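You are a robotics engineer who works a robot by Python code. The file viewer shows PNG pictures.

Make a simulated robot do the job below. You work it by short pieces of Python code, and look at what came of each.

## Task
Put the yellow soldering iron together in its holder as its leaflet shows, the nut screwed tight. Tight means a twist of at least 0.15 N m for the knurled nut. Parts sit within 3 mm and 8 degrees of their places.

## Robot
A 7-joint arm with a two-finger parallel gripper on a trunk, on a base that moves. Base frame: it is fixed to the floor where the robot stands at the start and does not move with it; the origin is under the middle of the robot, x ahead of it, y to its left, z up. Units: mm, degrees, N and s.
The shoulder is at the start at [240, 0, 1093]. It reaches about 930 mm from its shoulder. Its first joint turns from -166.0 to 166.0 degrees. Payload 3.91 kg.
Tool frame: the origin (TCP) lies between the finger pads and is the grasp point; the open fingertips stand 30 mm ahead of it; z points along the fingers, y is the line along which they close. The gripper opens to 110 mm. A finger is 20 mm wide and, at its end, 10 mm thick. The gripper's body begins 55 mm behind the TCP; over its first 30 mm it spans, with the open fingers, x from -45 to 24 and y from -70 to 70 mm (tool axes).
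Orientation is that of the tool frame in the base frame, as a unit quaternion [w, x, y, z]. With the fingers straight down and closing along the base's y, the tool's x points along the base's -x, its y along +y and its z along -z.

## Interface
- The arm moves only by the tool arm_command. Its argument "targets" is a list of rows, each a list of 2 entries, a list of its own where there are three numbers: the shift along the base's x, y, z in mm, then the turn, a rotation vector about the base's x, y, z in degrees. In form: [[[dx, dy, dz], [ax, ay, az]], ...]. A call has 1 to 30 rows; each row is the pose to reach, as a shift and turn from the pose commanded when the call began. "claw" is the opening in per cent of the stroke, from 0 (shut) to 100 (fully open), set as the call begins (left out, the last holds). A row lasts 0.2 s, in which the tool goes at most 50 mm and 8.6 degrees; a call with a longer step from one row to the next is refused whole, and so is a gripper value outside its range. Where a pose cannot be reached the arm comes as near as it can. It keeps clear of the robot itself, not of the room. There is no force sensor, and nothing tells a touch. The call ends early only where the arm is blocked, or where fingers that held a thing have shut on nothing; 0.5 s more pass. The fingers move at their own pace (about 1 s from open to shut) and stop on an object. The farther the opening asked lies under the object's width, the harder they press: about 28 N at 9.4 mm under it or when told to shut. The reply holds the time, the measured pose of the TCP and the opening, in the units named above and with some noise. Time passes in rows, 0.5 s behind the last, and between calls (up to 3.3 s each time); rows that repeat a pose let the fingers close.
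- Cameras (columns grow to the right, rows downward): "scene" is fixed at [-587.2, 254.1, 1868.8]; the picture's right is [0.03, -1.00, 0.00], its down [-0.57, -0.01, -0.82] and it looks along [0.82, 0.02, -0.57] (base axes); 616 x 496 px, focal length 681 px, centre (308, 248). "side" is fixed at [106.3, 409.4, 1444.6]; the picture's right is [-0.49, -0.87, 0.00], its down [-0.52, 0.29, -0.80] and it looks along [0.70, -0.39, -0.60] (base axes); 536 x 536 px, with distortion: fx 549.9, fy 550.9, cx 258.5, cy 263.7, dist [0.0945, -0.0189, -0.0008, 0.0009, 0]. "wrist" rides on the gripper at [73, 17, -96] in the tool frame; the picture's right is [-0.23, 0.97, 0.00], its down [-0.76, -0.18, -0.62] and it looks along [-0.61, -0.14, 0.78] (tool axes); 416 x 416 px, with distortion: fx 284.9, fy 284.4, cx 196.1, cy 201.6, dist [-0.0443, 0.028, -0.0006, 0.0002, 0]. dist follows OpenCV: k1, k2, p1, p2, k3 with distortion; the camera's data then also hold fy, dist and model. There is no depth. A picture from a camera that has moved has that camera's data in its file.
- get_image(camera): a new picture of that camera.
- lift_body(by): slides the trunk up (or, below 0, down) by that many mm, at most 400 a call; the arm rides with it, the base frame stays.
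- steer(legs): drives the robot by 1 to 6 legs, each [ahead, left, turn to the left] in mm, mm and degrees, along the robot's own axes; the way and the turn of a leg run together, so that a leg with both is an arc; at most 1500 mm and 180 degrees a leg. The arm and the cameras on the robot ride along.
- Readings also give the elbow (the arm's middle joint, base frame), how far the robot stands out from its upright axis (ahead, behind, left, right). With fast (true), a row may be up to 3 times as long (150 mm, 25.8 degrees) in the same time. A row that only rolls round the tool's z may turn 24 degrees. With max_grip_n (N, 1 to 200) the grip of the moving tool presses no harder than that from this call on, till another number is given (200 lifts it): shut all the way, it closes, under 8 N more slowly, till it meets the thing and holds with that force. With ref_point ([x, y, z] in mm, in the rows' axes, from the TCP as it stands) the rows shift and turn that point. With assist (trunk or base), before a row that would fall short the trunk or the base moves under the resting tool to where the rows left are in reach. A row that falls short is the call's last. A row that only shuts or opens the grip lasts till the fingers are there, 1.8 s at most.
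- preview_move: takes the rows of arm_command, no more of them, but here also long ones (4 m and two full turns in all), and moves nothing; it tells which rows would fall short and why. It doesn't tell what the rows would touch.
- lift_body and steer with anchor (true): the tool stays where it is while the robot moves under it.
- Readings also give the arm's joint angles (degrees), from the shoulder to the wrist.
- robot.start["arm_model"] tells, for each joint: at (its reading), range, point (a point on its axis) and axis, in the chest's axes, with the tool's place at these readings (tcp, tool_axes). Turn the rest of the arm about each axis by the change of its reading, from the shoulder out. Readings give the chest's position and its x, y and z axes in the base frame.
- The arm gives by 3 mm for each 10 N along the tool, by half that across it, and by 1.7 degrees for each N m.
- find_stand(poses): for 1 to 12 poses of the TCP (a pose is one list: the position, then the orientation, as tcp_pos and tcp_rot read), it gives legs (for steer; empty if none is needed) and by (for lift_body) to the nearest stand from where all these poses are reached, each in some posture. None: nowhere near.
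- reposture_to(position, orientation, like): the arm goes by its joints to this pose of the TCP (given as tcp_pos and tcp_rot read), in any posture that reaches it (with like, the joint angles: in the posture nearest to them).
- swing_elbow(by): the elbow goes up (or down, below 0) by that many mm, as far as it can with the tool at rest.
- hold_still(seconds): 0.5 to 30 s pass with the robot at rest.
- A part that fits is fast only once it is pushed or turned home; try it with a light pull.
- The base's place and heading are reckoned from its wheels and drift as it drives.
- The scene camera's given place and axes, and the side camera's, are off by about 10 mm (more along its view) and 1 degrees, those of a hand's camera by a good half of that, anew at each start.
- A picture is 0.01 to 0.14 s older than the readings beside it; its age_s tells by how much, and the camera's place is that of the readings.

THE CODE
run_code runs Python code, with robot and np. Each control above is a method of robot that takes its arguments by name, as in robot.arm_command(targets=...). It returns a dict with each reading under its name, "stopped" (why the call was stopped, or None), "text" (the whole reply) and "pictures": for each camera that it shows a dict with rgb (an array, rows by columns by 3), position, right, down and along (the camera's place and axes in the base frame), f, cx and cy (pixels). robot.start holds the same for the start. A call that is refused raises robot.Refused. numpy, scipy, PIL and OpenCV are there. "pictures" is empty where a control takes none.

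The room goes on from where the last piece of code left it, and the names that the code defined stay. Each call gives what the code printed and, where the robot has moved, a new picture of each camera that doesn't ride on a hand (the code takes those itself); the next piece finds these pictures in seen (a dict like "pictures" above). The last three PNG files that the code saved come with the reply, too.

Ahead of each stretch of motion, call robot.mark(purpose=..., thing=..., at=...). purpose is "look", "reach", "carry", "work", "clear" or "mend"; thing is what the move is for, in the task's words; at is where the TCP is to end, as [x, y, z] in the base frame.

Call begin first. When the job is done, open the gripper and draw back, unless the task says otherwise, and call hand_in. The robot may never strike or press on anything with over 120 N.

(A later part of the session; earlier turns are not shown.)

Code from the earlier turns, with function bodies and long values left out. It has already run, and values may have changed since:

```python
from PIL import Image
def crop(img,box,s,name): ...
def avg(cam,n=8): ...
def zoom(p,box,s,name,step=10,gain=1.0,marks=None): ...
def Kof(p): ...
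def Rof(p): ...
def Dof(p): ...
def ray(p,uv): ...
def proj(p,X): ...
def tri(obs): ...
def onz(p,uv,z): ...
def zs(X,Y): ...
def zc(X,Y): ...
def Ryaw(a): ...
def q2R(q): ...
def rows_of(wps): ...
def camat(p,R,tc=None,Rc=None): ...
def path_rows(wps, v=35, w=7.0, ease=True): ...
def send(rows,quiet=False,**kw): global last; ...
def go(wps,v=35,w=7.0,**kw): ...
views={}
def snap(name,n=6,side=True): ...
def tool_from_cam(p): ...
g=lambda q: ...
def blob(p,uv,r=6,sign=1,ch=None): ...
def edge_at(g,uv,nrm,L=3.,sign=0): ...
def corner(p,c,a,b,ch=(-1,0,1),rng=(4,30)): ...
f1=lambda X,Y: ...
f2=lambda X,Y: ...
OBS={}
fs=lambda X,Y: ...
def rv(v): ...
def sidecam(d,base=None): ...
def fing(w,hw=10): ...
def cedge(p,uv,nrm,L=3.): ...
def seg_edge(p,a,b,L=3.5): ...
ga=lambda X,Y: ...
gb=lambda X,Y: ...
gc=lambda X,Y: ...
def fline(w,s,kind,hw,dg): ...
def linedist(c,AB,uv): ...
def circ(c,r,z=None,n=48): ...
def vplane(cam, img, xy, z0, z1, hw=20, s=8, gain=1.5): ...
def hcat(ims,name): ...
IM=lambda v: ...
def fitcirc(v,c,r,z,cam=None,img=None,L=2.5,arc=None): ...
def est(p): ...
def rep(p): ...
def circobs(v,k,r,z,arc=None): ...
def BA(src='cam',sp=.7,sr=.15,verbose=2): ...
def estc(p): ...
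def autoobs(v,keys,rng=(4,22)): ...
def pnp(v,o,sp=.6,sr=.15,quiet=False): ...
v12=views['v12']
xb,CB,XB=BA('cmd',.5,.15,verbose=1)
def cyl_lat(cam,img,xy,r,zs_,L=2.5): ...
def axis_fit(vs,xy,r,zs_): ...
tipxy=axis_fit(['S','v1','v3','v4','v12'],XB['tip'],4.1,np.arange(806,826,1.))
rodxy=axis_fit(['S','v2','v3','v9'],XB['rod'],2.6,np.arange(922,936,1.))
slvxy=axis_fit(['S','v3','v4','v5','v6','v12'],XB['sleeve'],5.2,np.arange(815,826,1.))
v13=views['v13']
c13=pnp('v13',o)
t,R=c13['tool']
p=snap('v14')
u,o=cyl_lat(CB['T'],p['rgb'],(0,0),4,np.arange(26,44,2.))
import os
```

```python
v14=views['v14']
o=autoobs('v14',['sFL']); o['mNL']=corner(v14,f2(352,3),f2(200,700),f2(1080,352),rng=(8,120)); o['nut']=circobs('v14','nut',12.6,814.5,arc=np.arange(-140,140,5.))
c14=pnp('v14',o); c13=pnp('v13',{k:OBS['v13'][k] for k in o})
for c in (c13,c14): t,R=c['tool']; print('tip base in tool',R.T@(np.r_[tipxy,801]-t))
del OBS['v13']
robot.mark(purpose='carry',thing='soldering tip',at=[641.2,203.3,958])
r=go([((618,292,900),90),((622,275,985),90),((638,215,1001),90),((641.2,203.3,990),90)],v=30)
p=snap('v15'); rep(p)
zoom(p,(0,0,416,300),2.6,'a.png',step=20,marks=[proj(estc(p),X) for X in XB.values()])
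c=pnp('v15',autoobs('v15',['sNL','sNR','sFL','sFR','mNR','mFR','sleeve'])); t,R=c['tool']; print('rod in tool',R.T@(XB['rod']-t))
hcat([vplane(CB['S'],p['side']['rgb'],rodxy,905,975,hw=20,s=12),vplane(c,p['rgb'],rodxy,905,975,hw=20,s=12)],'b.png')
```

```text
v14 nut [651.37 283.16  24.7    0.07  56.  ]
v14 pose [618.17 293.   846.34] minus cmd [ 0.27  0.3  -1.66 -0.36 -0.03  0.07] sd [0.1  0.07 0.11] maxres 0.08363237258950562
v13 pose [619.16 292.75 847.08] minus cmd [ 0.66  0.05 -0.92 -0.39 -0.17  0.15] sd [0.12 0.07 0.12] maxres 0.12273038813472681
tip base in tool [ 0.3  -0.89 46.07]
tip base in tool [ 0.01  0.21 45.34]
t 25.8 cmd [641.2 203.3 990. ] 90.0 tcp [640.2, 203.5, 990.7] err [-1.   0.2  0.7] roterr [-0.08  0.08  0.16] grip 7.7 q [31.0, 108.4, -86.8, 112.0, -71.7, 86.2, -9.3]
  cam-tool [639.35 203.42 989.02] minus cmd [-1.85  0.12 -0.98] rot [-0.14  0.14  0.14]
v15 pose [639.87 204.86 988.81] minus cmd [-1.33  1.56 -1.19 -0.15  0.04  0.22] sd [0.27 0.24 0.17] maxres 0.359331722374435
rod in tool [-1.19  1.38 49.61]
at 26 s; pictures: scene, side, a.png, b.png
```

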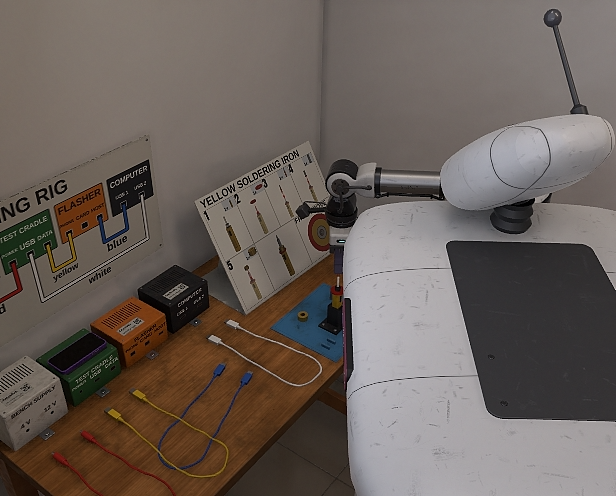

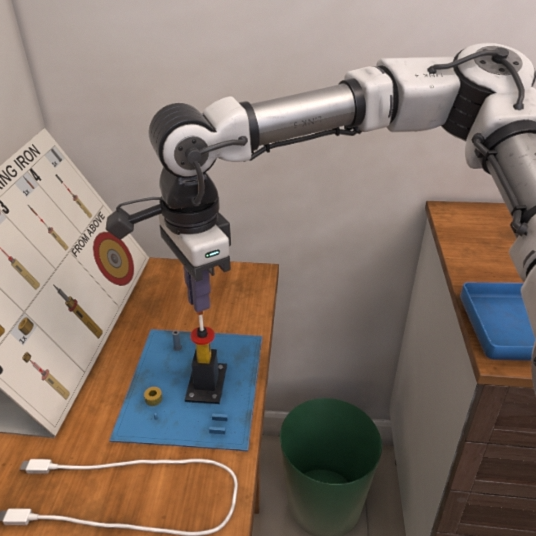

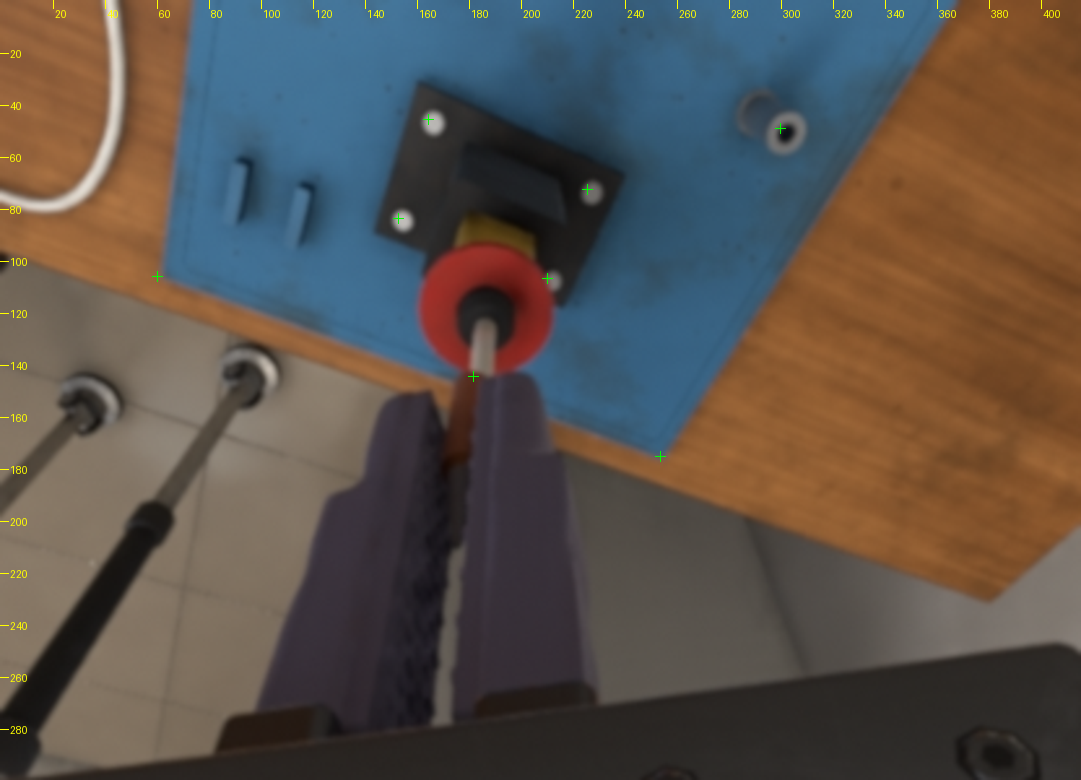

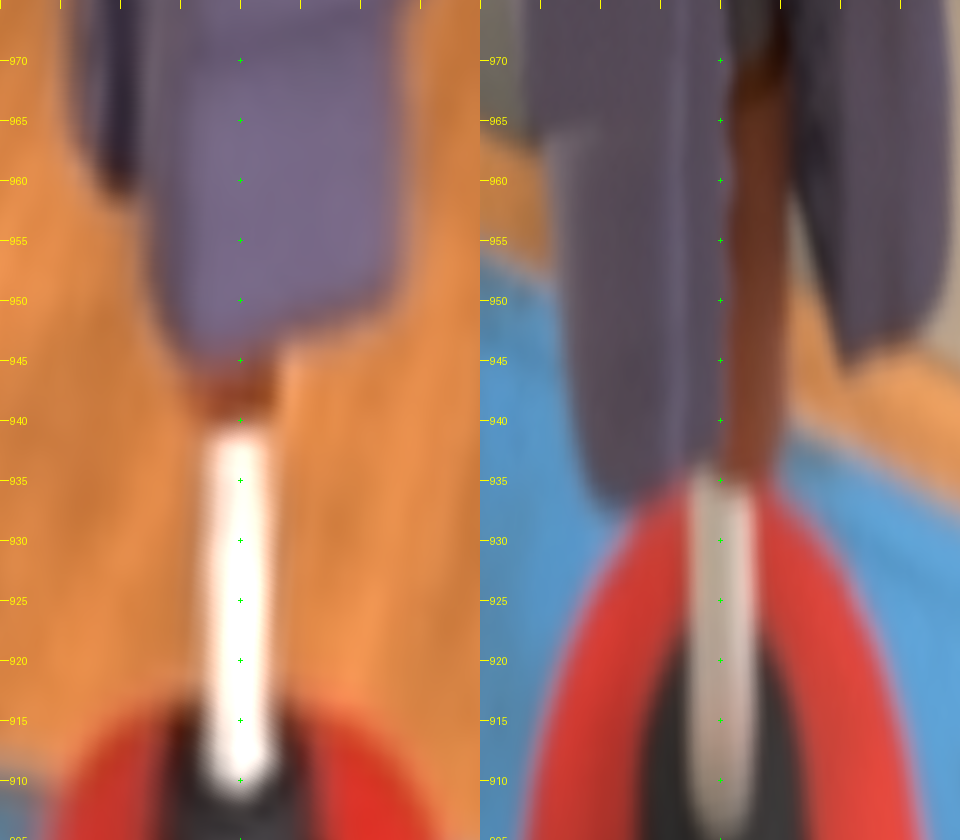

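```python
old=views['v15']; p=snap('v15',n=10); print(np.abs(old['rgb']-p['rgb']).mean())
KEYS=['sNL','sNR','sFL','mNR','mFR','sleeve']
def one_edge(cam,img,xy,off,zs_,L=2.5):
    d=np.array(xy[:2])-cam['position'][:2]; d/=np.linalg.norm(d); u=np.array([d[1],-d[0],0]); d3=np.r_[d,0]; out=[]
    for z in zs_:
        C=np.r_[xy[:2],z]; q=proj(cam,C+off*u)[0]; n=proj(cam,C+(off+.1)*u)[0]-q; n/=np.linalg.norm(n)
        E=cedge({'rgb':img},q,n,L)
        if E is None: out.append(np.nan); continue
        o,dd=ray(cam,E); X=o+dd*((C-o)@d3)/(dd@d3); out.append((X-C)@u)
    return np.array(out)
c=pnp('v15',autoobs('v15',KEYS),sp=1.5); t,R=c['tool']; print('rod in tool',R.T@(XB['rod']-t))
print('wrist rod',cyl_lat(c,p['rgb'],rodxy,2.5,np.arange(916,932,3.)))
print('wrist tip edge',one_edge(c,p['rgb'],rodxy,5.5,np.arange(945,955,1.5)))
print('side rod',cyl_lat(CB['S'],p['side']['rgb'],rodxy,2.5,np.arange(924,936,3.)))
print('side tip',cyl_lat(CB['S'],p['side']['rgb'],rodxy,4,np.arange(941,945,.5),L=2.5))
print('tool edge v13',one_edge(CB['T'],v13['rgb'],(0,0),-4.6,np.arange(36,45,1.5)))
print('tool edge v14',one_edge(CB['T'],v14['rgb'],(0,0),-3.8,np.arange(36,45,1.5)))
print('tool edge v15',one_edge(CB['T'],p['rgb'],(0,0),-3.8,np.arange(36,45,1.5)))
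ms=[proj(CB['S'],t+np.array(m)@R.T) for m in fing(8.6,9.6)+fing(8.6,-9.6)]+[proj(CB['S'],t+circ((0.1,0.1),4,45.8)@R.T)]
zoom(p['side'],(180,285,220,330),20,'a.png',gain=1.5,marks=ms)
zoom(p,(160,115,210,190),12,'b.png',gain=1.5,marks=[proj(CB['T'],circ((0.1,0.1),4,45.8)),proj(c,circ(XB['rod'],2.5)),proj(c,circ(XB['rod'],2.5,910.5))])
```

```text
0.861427129561144
v15 pose [639.84 204.94 988.77] minus cmd [-1.36  1.64 -1.23 -0.18  0.02  0.22] sd [0.27 0.24 0.17] maxres 0.10880087102448499
rod in tool [-1.24  1.4  49.57]
wrist rod (array([-0.95,  0.31]), array([[916.  ,   0.24,   5.5 ],
       [919.  ,   0.24,   5.35],
       [922.  ,   0.25,   5.3 ],
       [925.  ,   0.25,   5.48],
       [928.  ,   0.22,   5.43],
       [931.  ,   0.18,   5.44]]))
wrist tip edge [5.49 5.59 5.7  5.72 5.72 5.72 5.72]
side rod (array([-0.36, -0.93]), array([[924.  ,  -0.06,   4.55],
       [927.  ,  -0.08,   4.79],
       [930.  ,  -0.04,   4.8 ],
       [933.  ,   0.05,   4.72]]))
side tip (array([-0.36, -0.93]), array([[941.  ,  -0.4 ,   6.99],
       [941.5 ,  -0.38,   6.88],
       [942.  ,  -0.51,   7.24],
       [942.5 ,  -0.64,   7.6 ],
       [943.  ,  -0.76,   7.91],
       [943.5 ,  -0.84,   8.1 ],
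       [944.  ,  -0.88,   8.23],
       [944.5 ,  -1.04,   8.6 ]]))
tool edge v13 [-4.81 -4.78 -4.72 -4.72 -4.8  -4.91]
tool edge v14 [-3.65 -3.67 -3.59 -3.61 -3.65 -3.67]
tool edge v15 [-3.89 -3.9  -3.89 -3.78 -3.68 -3.63]
at 26 s; pictures: a.png, b.png
```

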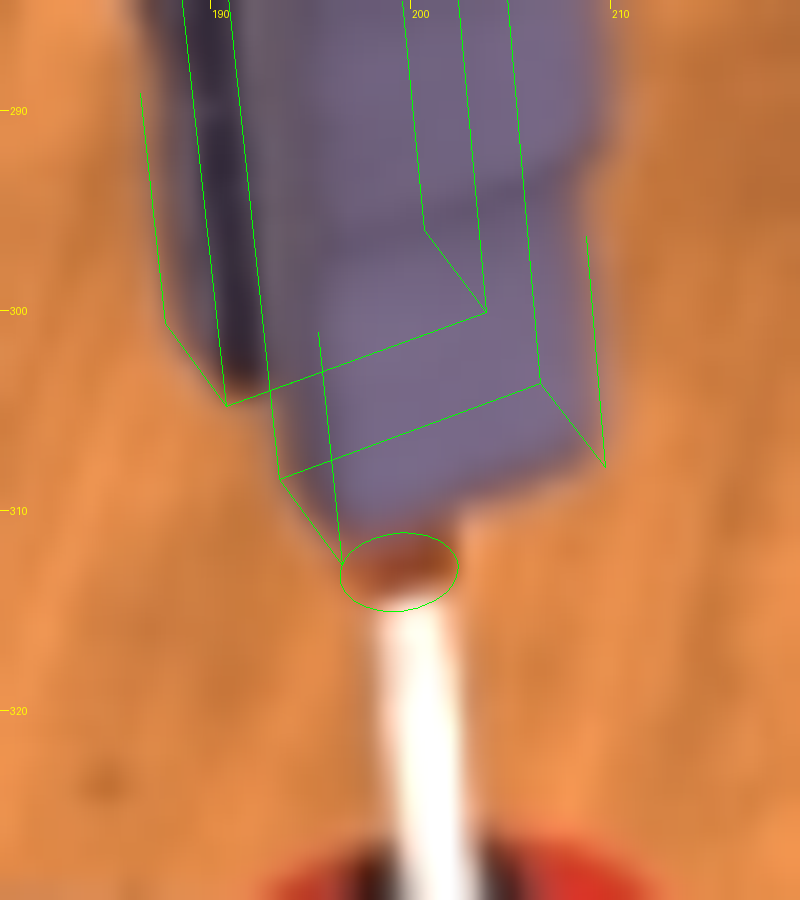

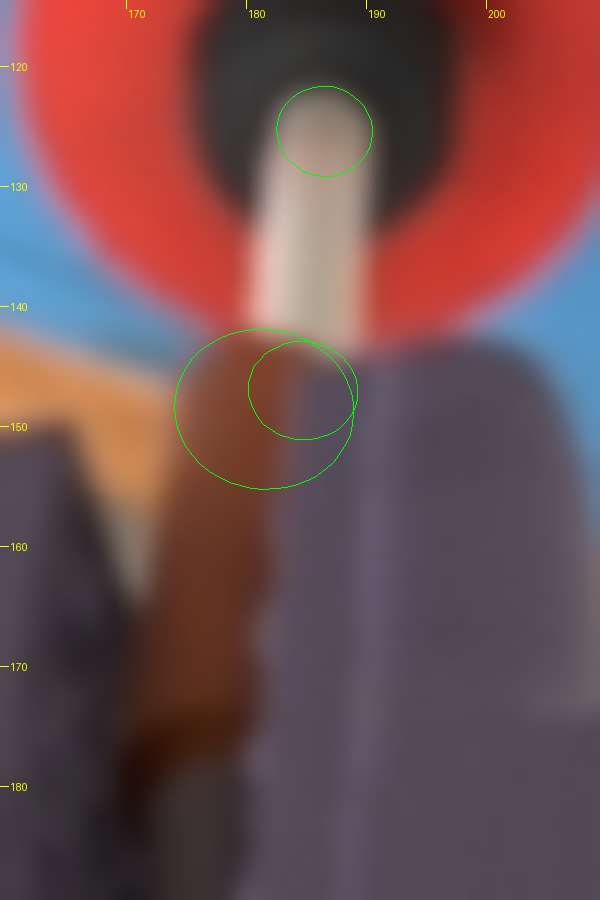

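```python
def tipcheck(name):
    p=snap(name,n=8); c=pnp(name,autoobs(name,KEYS),sp=1.5); t,R=c['tool']; print('rod in tool',R.T@(XB['rod']-t))
    zb=t[2]-45.8
    print('wrist rod',np.median(cyl_lat(c,p['rgb'],rodxy,2.5,np.arange(914,922,2.))[1],0),'wrist tip edge',np.nanmedian(one_edge(c,p['rgb'],rodxy,4,zb+np.arange(2,12,1.5),L=4)))
    print('side tip',cyl_lat(CB['S'],p['side']['rgb'],rodxy,4,zb+np.arange(-1,1.1,1),L=2.5)[1].T)
    hcat([vplane(CB['S'],p['side']['rgb'],rodxy,895,965,hw=20,s=12),vplane(c,p['rgb'],rodxy,895,965,hw=20,s=12)],'b.png'); return c
r=send([((642.0,202.4,989),90)])
c=tipcheck('v16')
```

```text
t 26.4 cmd [642.  202.4 989. ] 90.0 tcp [640.7, 202.0, 987.7] err [-1.3 -0.4 -1.3] roterr [-0.08  0.08  0.16] grip 7.7 q [31.2, 108.3, -86.9, 112.0, -71.8, 86.1, -9.5]
v16 pose [640.75 202.93 987.73] minus cmd [-1.25  0.53 -1.27 -0.26  0.04  0.18] sd [0.27 0.24 0.17] maxres 0.09116056392841188
rod in tool [ 0.84  0.52 48.52]
wrist rod [917.     0.15   5.28] wrist tip edge 4.039751981917607
side tip [[940.93 941.93 942.93]
 [  0.53   0.66   0.7 ]
 [  8.11   8.04   8.14]]
at 26 s; pictures: scene, side, b.png
```

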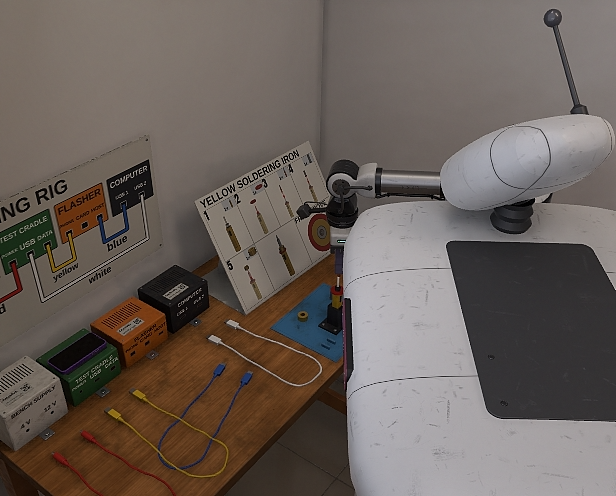

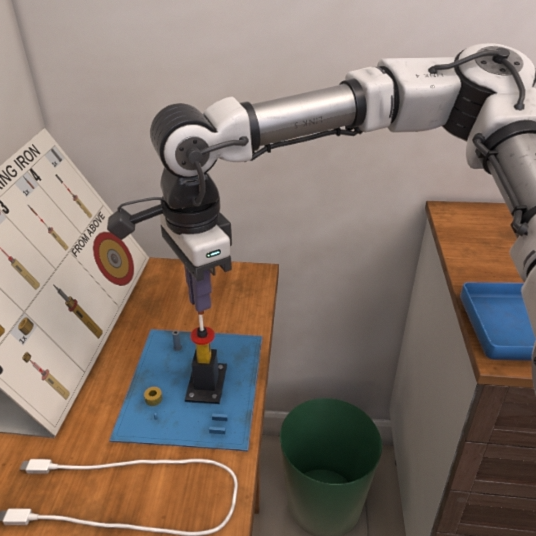

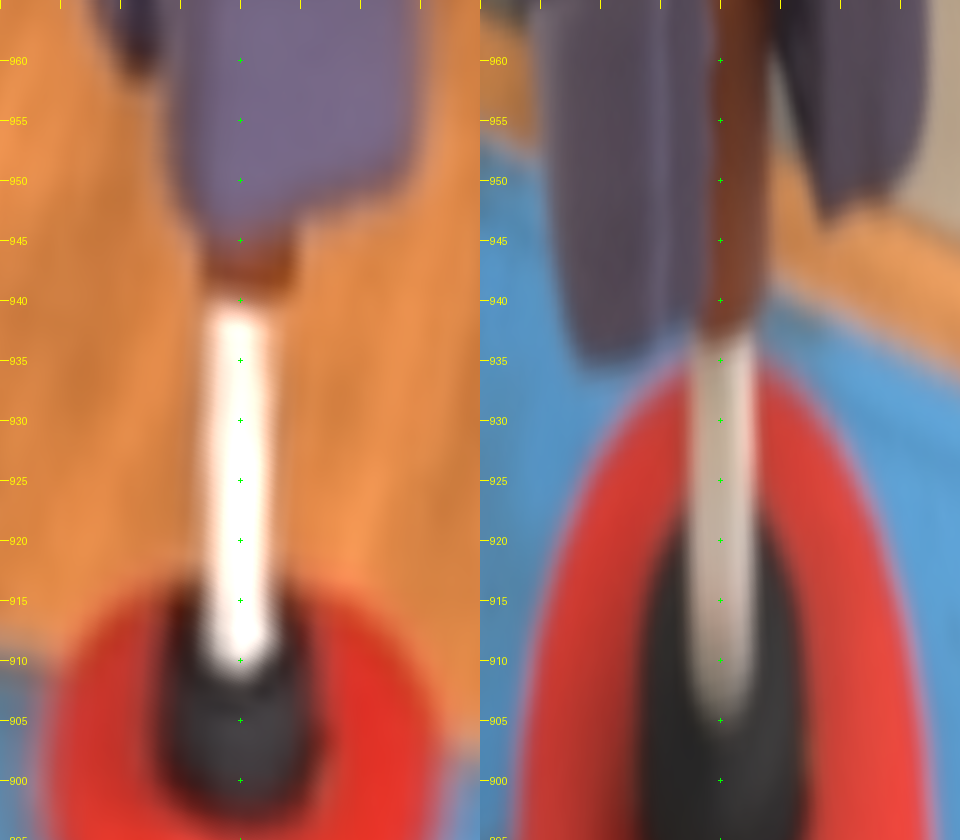

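```python
r=send([((642.1,203.0,987),90),((642.1,203.0,984.5),90),((642.1,203.0,981.5),90)])
c=tipcheck('v17')
zoom(views['v16'],(150,125,210,225),9,'a.png',gain=2); zoom(views['v17'],(150,125,210,225),9,'c.png',gain=2)
hcat([Image.open('a.png'),Image.open('c.png')],'a.png'); os.remove('c.png')
```

```text
t 27.4 cmd [642.1 203.  981.5] 90.0 tcp [642.1, 201.7, 980.7] err [ 0.  -1.3 -0.8] roterr [-0.08  0.08  0.16] grip 7.7 q [31.1, 107.9, -87.6, 112.2, -72.4, 85.7, -9.4]
v17 pose [641.51 203.09 981.25] minus cmd [-0.59  0.09 -0.25 -0.2   0.08  0.17] sd [0.26 0.23 0.16] maxres 0.16790058274975195
rod in tool [ 0.61 -0.22 42.05]
wrist rod [917.    -0.08   5.26] wrist tip edge 3.4500590311747312
side tip [[934.45 935.45 936.45]
 [ -0.05   0.02   0.05]
 [  8.03   8.07   8.08]]
at 27 s; pictures: scene, side, b.png, a.png
```

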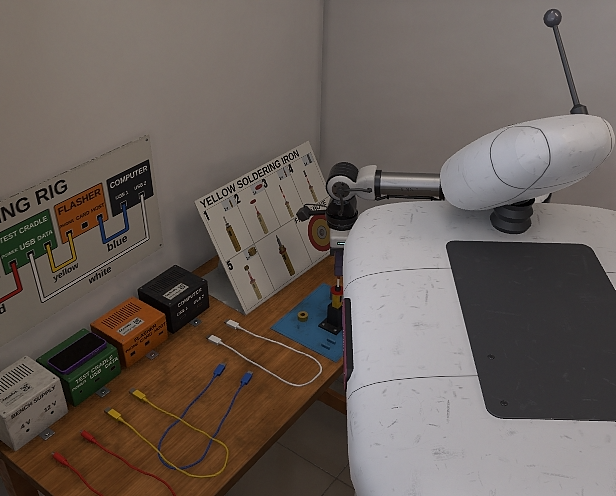

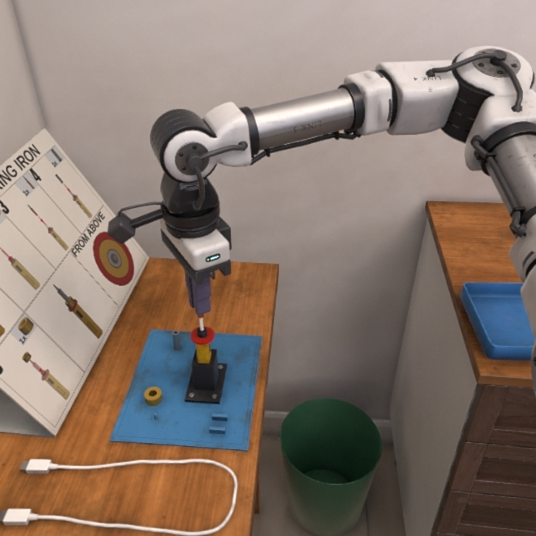

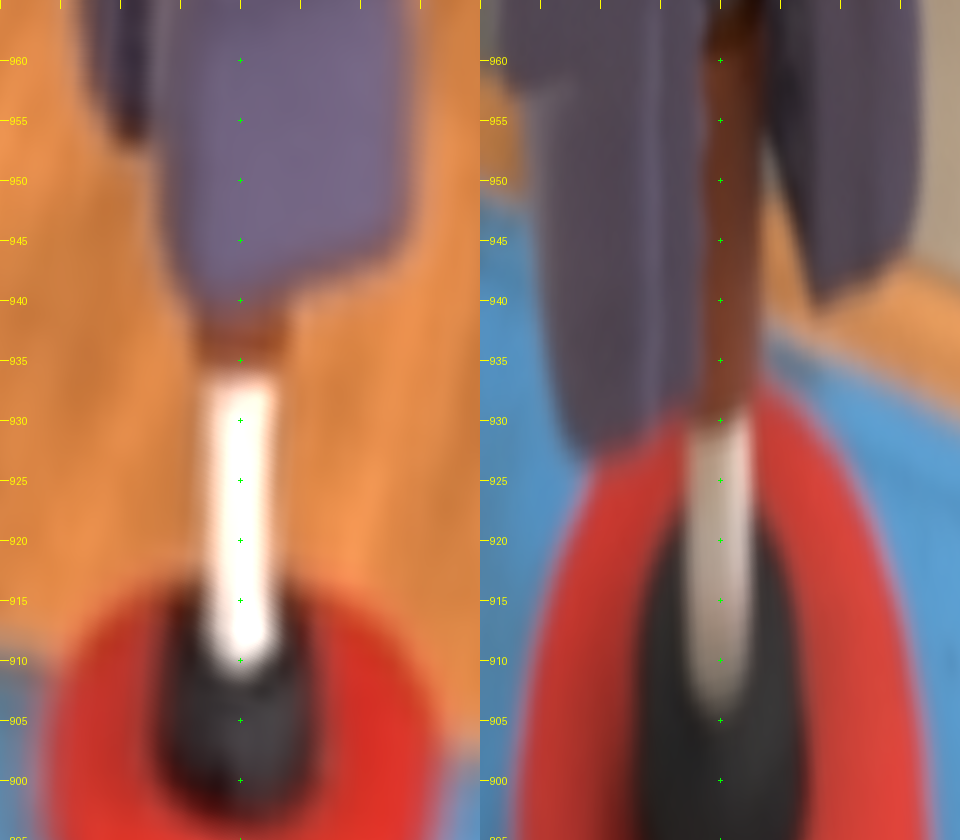

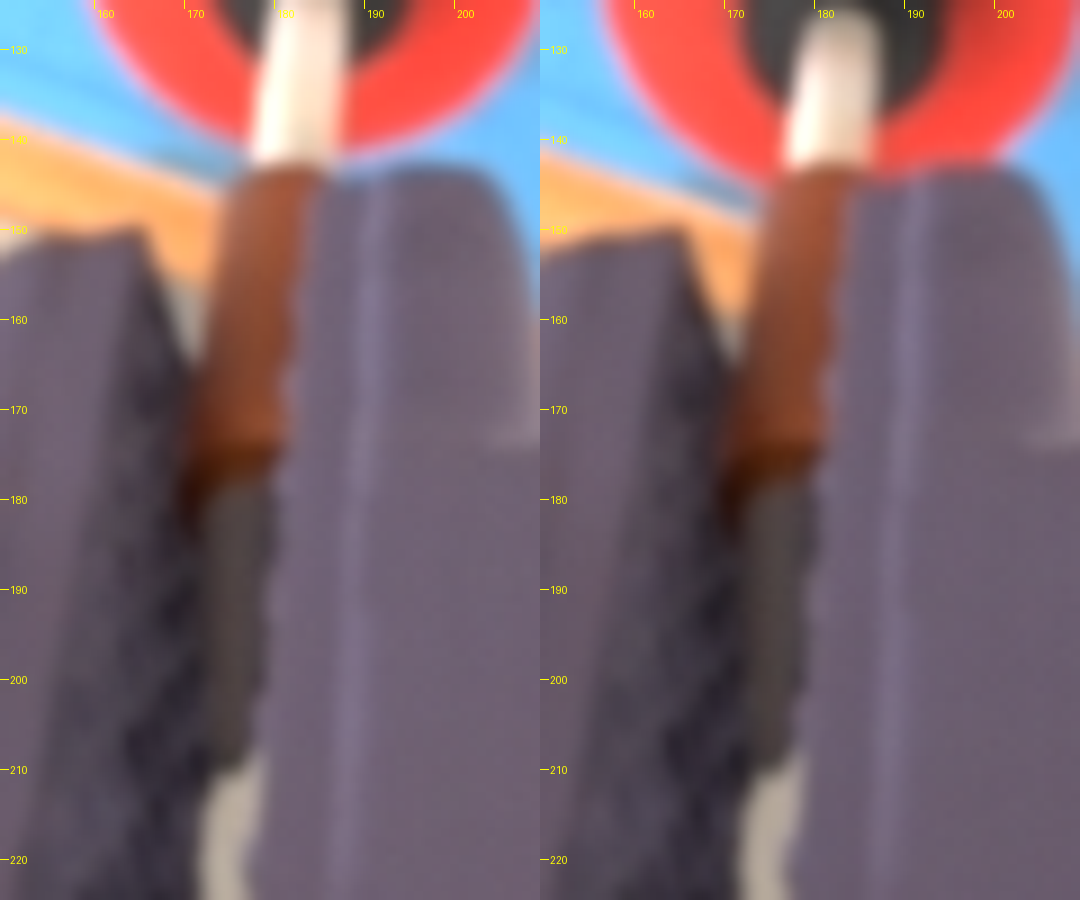

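```python
robot.mark(purpose='work',thing='soldering tip',at=[641.3,203.3,956])
r=go([((641.5,203.2,972),90),((641.3,203.3,954),90)],v=6)
c=tipcheck('v18')
zoom(views['v17'],(150,125,210,225),9,'a.png',gain=2); zoom(views['v18'],(150,125,210,225),9,'c.png',gain=2)
hcat([Image.open('a.png'),Image.open('c.png')],'a.png'); os.remove('c.png')
```

```text
t 28.8 cmd [641.3 203.3 954. ] 90.0 tcp [641.2, 203.5, 958.3] err [-0.1  0.2  4.3] roterr [-0.08 -0.08  0.08] grip 7.7 q [30.8, 106.3, -90.1, 113.1, -74.9, 83.7, -8.7]
v18 pose [641.09 202.74 957.44] minus cmd [-0.21 -0.56  3.44  0.05 -0.08  0.11] sd [0.24 0.2  0.14] maxres 0.3439063739956083
rod in tool [ 0.79  0.11 18.23]
wrist rod [917.     0.54   4.34] wrist tip edge 4.174090283045696
side tip [[910.64 911.64 912.64]
 [  1.33   1.15   1.09]
 [  9.82  10.19  10.27]]
at 29 s; pictures: scene, side, b.png, a.png
```

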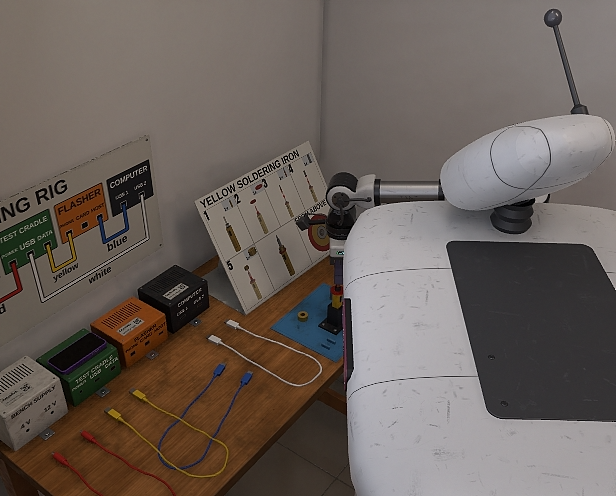

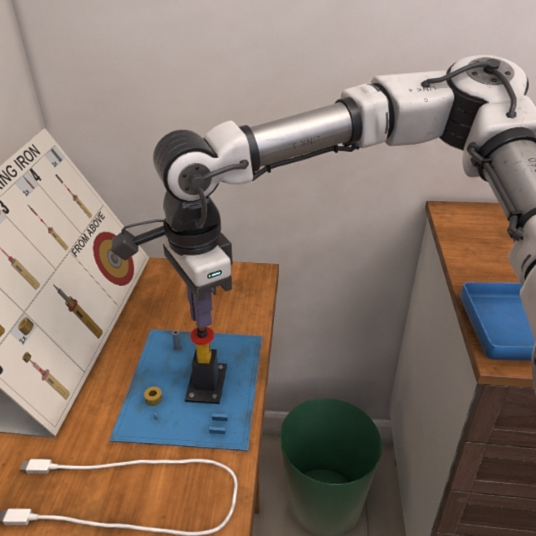

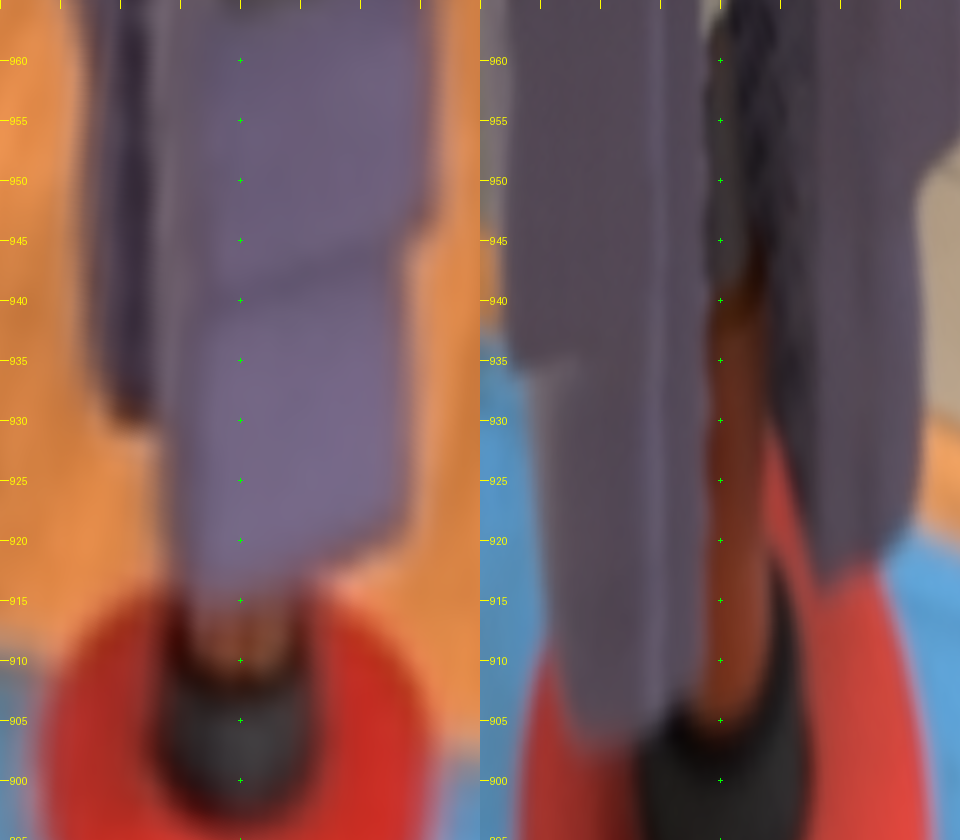

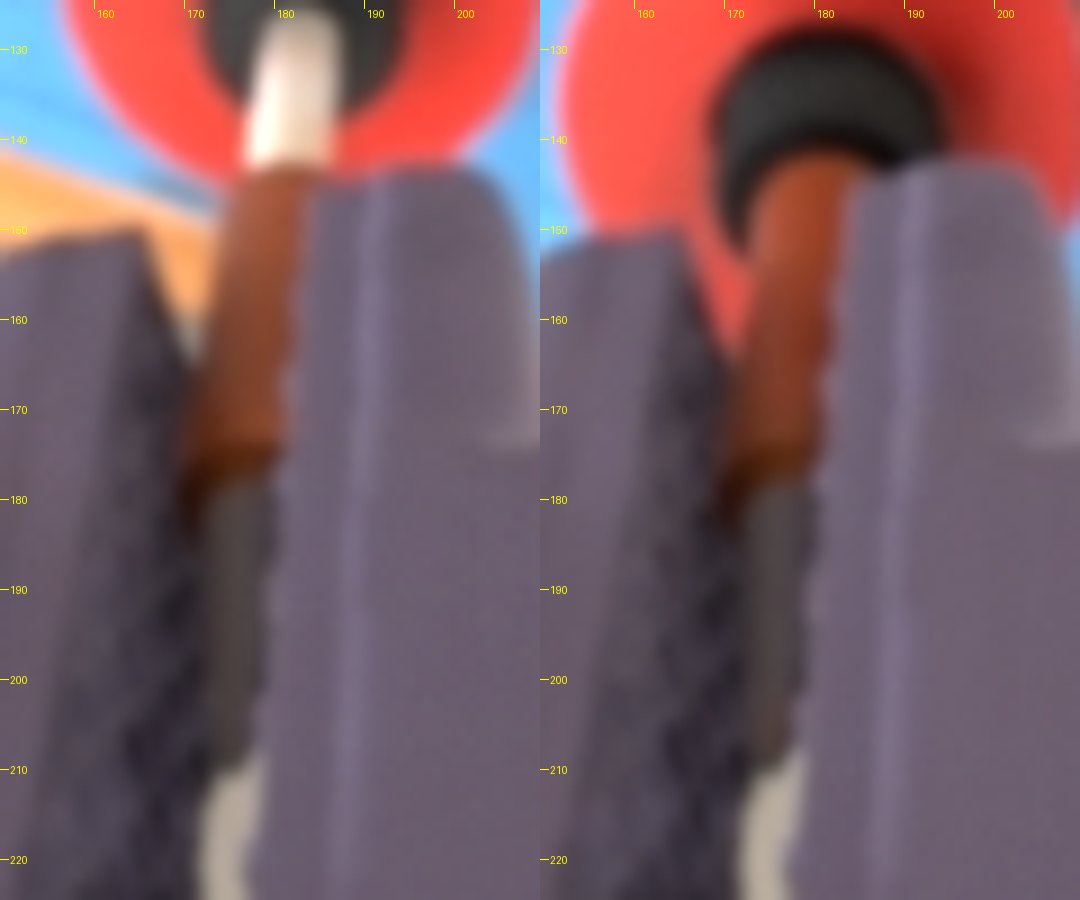

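```python
robot.mark(purpose='clear',thing='soldering tip',at=[641.3,203.3,1000])
r=send([((641.3,203.3,957),90)],claw=21)
robot.mark(purpose='reach',thing='sleeve',at=[733.1,212.9,850])
r=go([((641.3,203.5,998),88),((675,208,1006),75),((728,212.4,960),52),((733.1,212.9,878),45)],v=30)
p=snap('v19'); rep(p)
zoom(p,(0,0,416,300),2.6,'a.png',step=20,marks=[proj(estc(p),X) for X in XB.values()])
hcat([vplane(CB['S'],p['side']['rgb'],rodxy,880,975,hw=22,s=10)],'b.png')
```

```text
t 29.5 cmd [641.3 203.3 957. ] 90.0 tcp [641.2, 201.8, 958.3] err [-0.1 -1.5  1.3] roterr [ 0.08 -0.08  0.08] grip 23.4 q [31.0, 106.3, -90.1, 113.3, -75.0, 83.6, -8.6]
t 32.1 cmd [733.1 212.9 878. ] 45.0 tcp [732.0, 214.3, 878.2] err [-1.1  1.4  0.2] roterr [-0.06 -0.15 -0.08] grip 23.4 q [22.5, 102.3, -103.0, 95.4, -78.8, 76.3, 25.2]
  cam-tool [730.73 214.37 876.98] minus cmd [-2.37  1.47 -1.02] rot [-0.2   0.04 -0.09]
at 32 s; pictures: scene, side, a.png, b.png
```

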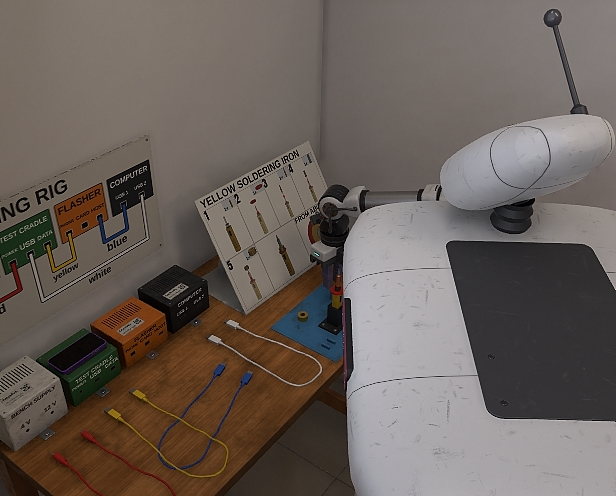

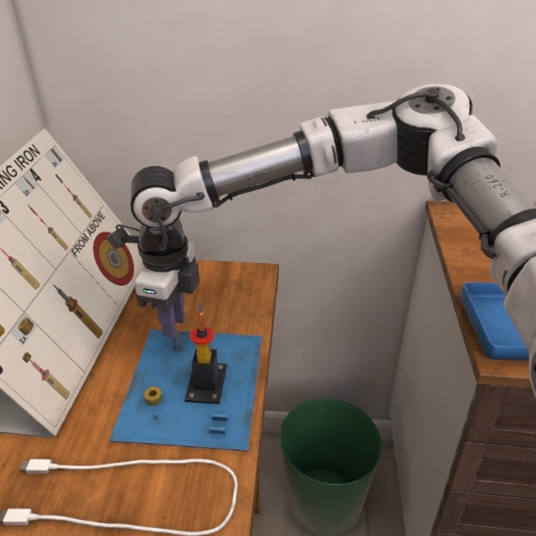

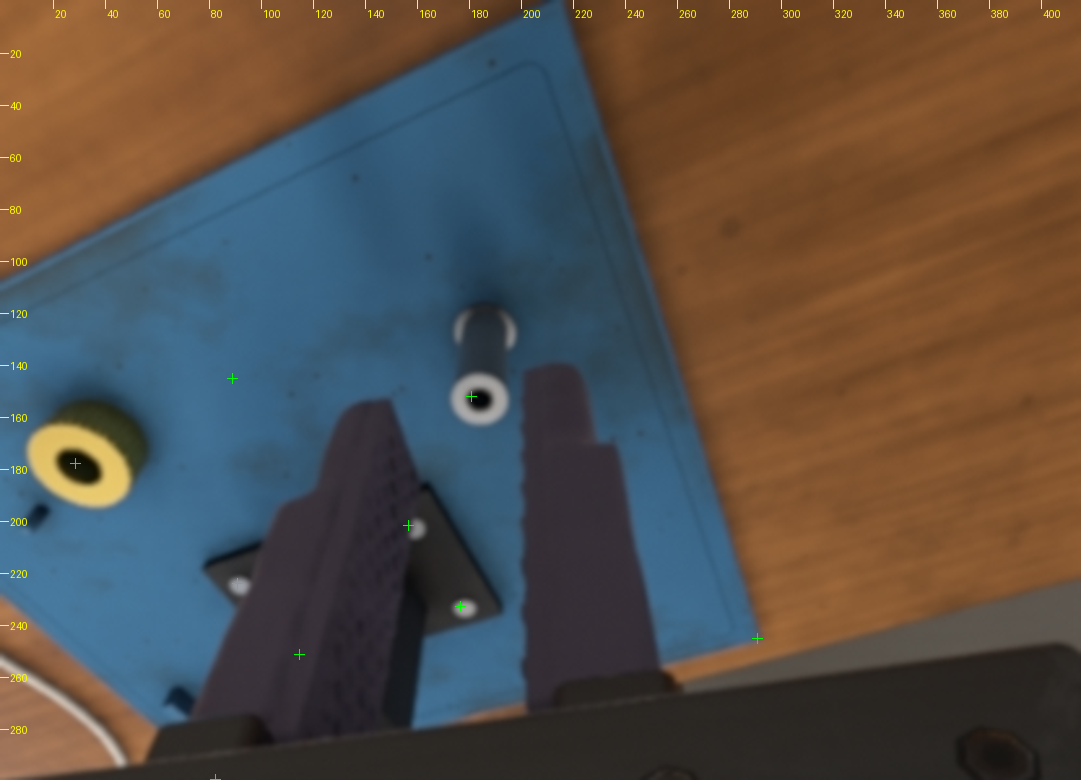

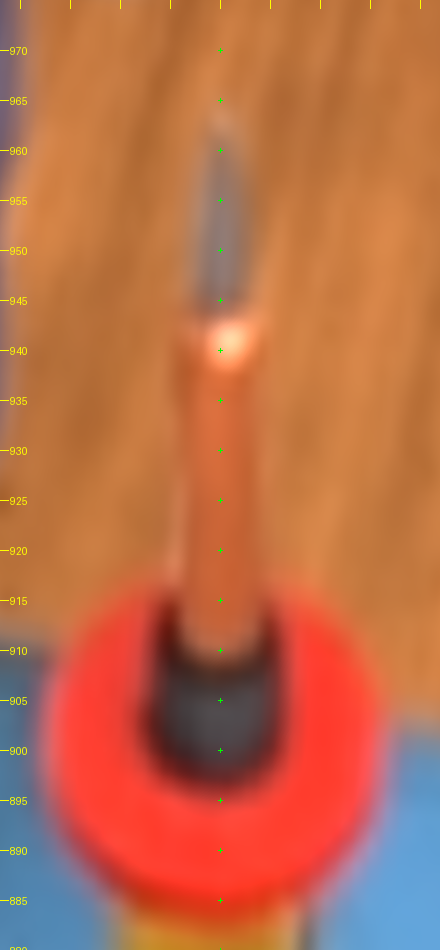

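```python
r=go([((733.6,212.4,850),45)],v=12)
p=snap('v20'); rep(p)
zoom(p,(0,0,416,300),2.6,'a.png',step=20,marks=[proj(estc(p),X) for X in XB.values()])
print(fitcirc('v20',(0,0),2.9,14.4,cam=CB['T'],L=3.5),fitcirc('v20',(0,0),5.5,14.4,cam=CB['T'],L=3.5))
u,o=cyl_lat(CB['T'],p['rgb'],(0,0),5.3,np.arange(22,36,2.),L=4); print(u,o.T)
```

```text
t 33.3 cmd [733.6 212.4 850. ] 45.0 tcp [732.9, 211.5, 850.2] err [-0.7 -0.9  0.2] roterr [-0.06 -0.15 -0.08] grip 23.4 q [22.3, 100.3, -105.2, 95.3, -81.0, 74.3, 25.5]
  cam-tool [732.75 210.85 849.27] minus cmd [-0.85 -1.55 -0.73] rot [-0.1  -0.18 -0.02]
[ 0.88 -0.48  5.03  0.02 72.  ] [ 0.86 -0.47 11.5   0.05 72.  ]
[-0.34  0.94] [[22.   24.   26.   28.   30.   32.   34.  ]
 [-0.57 -0.34 -0.8  -0.83 -0.84 -0.8  -0.76]
 [ 8.81 10.07 10.85 10.85 10.76 10.61 10.54]]
at 33 s; pictures: scene, side, a.png
```

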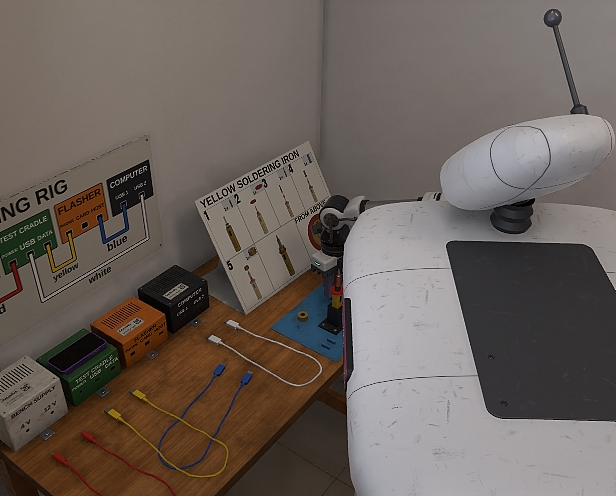

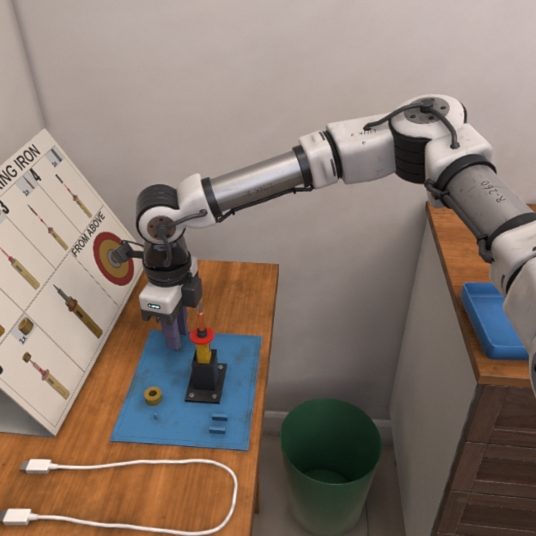

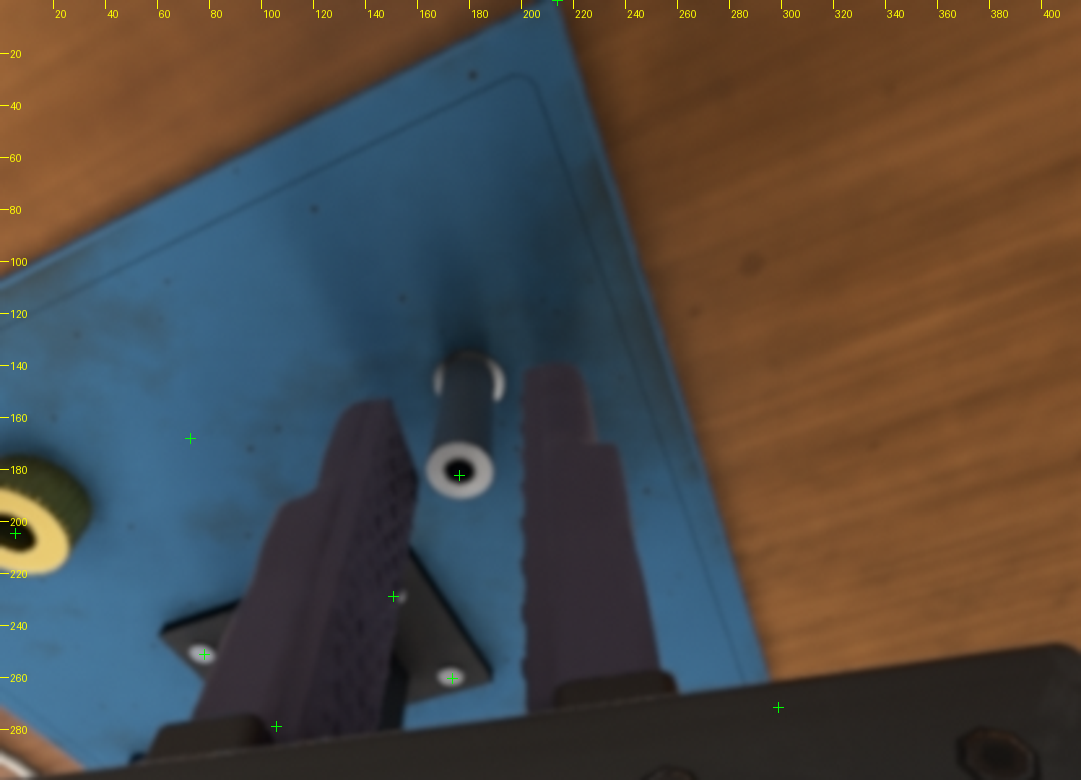

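```python
r=send([((733.8,213.0,850),45)],claw=0,max_grip_n=15)
p=snap('v21'); rep(p)
for v in ('v20','v21'):
    o=autoobs(v,['sNL','sFR']); o['mFL']=corner(views[v],f2(557,-3),f2(0,278),f2(770,680),rng=(10,120))
    c=pnp(v,o,sp=1); t,R=c['tool']; print('sleeve base in tool',R.T@(np.r_[XB['sleeve'][:2],801]-t),'top',R.T@(XB['sleeve']-t))
zoom(views['v20'],(150,125,210,205),9,'a.png',gain=2); zoom(p,(150,125,210,205),9,'c.png',gain=2,marks=[proj(c,circ(XB['sleeve'],5.5))])
hcat([Image.open('a.png'),Image.open('c.png')],'a.png'); os.remove('c.png')
```

```text
t 34.4 cmd [733.8 213.  850. ] 45.0 tcp [733.1, 212.6, 849.6] err [-0.7 -0.4 -0.4] roterr [-0.06 -0.15 -0.08] grip 10.8 q [22.2, 100.3, -105.2, 95.1, -80.9, 74.3, 25.4]
  cam-tool [732.99 212.1  849.37] minus cmd [-0.81 -0.9  -0.63] rot [-0.15 -0.03 -0.04]
v20 pose [732.96 211.73 849.59] minus cmd [-0.64 -0.67 -0.41 -0.16 -0.07 -0.06] sd [0.12 0.09 0.24] maxres 0.04648262678426818
sleeve base in tool [ 0.95 -0.92 48.59] top [ 0.91 -0.82 13.96]
v21 pose [733.56 212.58 849.58] minus cmd [-0.24 -0.42 -0.42 -0.11 -0.06 -0.1 ] sd [0.12 0.09 0.24] maxres 0.05345399416825103
sleeve base in tool [-0.09 -0.71 48.58] top [-0.11 -0.63 13.96]
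at 34 s; pictures: scene, side, a.png
```

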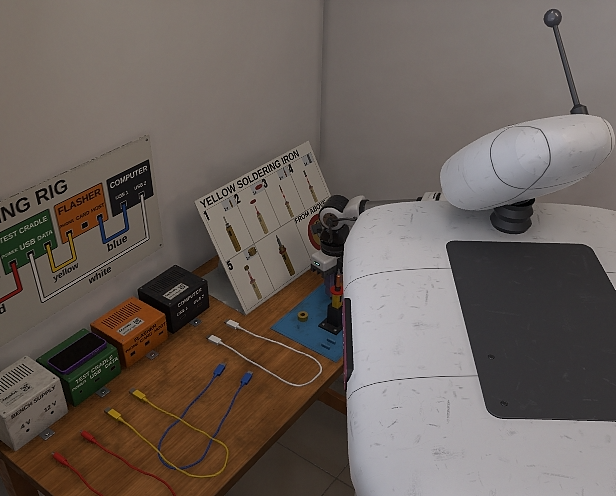

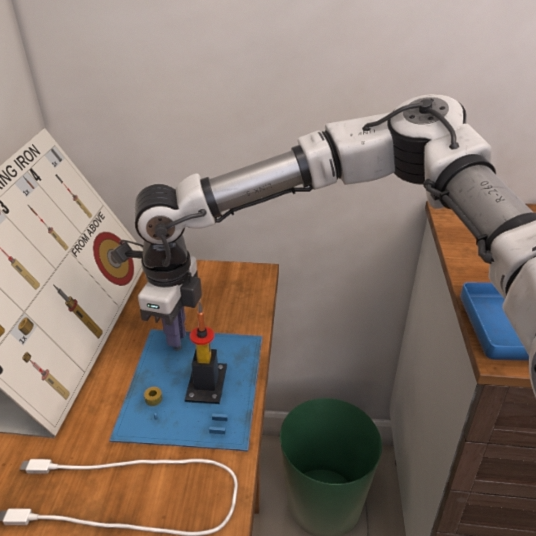

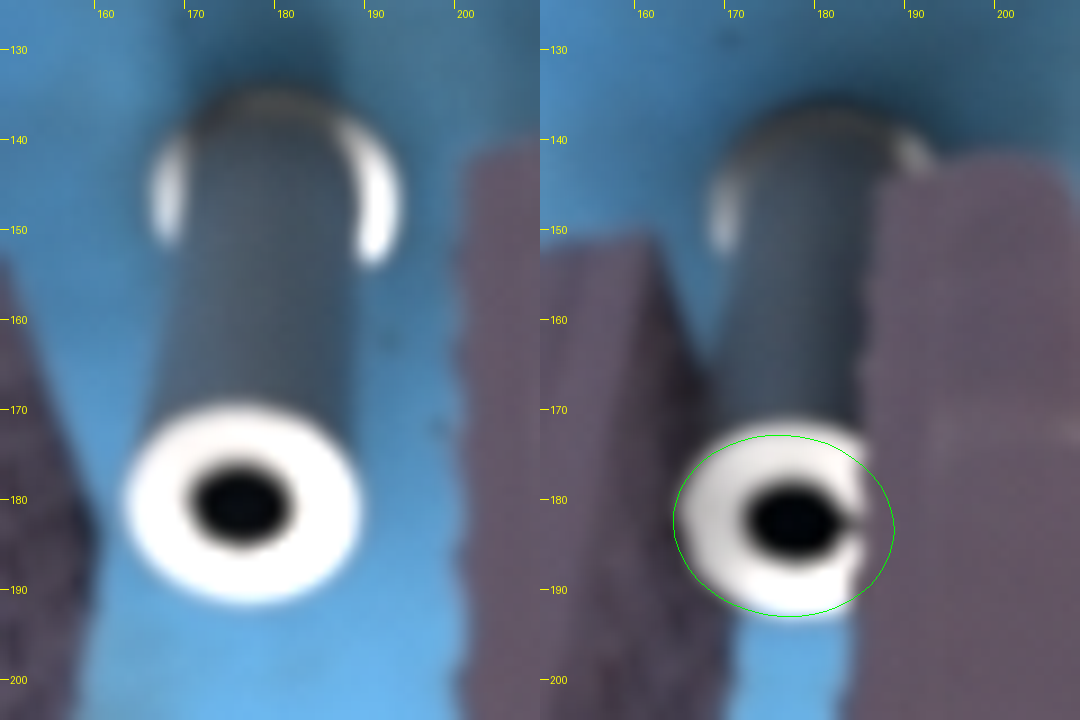

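```python
robot.mark(purpose='carry',thing='sleeve',at=[641.2,203.4,960.5])
rows=path_rows([((733.5,213,900),46),((715,211,1005),65),((655,205,1028),84),((641.2,203.4,1024),90)],v=32)
rows+=[((641.2,203.4,z),90) for z in (1020,1014,1008,1003)]
r=send(rows)
def slvcheck(name,z0=905,z1=985):
    p=snap(name,n=8); c=pnp(name,autoobs(name,['sNL','sNR','sFL','mNR','mFR']),sp=1.5); t,R=c['tool']; print('rod in tool',R.T@(XB['rod']-t),'sleeve bottom',t+R@np.array([.1,0,48.4]))
    hcat([vplane(CB['S'],p['side']['rgb'],rodxy,z0,z1,hw=20,s=11),vplane(c,p['rgb'],rodxy,z0,z1,hw=20,s=11)],'b.png')
    zoom(views['v21'],(150,125,210,215),8,'a.png',gain=1.6); zoom(p,(150,125,210,215),8,'c.png',gain=1.6)
    hcat([Image.open('a.png'),Image.open('c.png')],'a.png'); os.remove('c.png'); return c
c=slvcheck('v22')
```

```text
t 37.6 cmd [ 641.2  203.4 1003. ] 90.0 tcp [641.1, 201.5, 1002.8] err [-0.1 -1.9 -0.2] roterr [ 0.    0.32 -0.16] grip 10.8 q [31.0, 105.7, -83.1, 111.2, -72.6, 90.6, -8.6]
v22 pose [ 640.55  202.86 1003.08] minus cmd [-0.65 -0.54  0.08  0.05  0.1  -0.12] sd [0.33 0.35 0.25] maxres 0.06773086076850632
rod in tool [ 0.64  0.79 63.88] sleeve bottom [640.46 203.   954.68]
at 38 s; pictures: scene, side, b.png, a.png
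```

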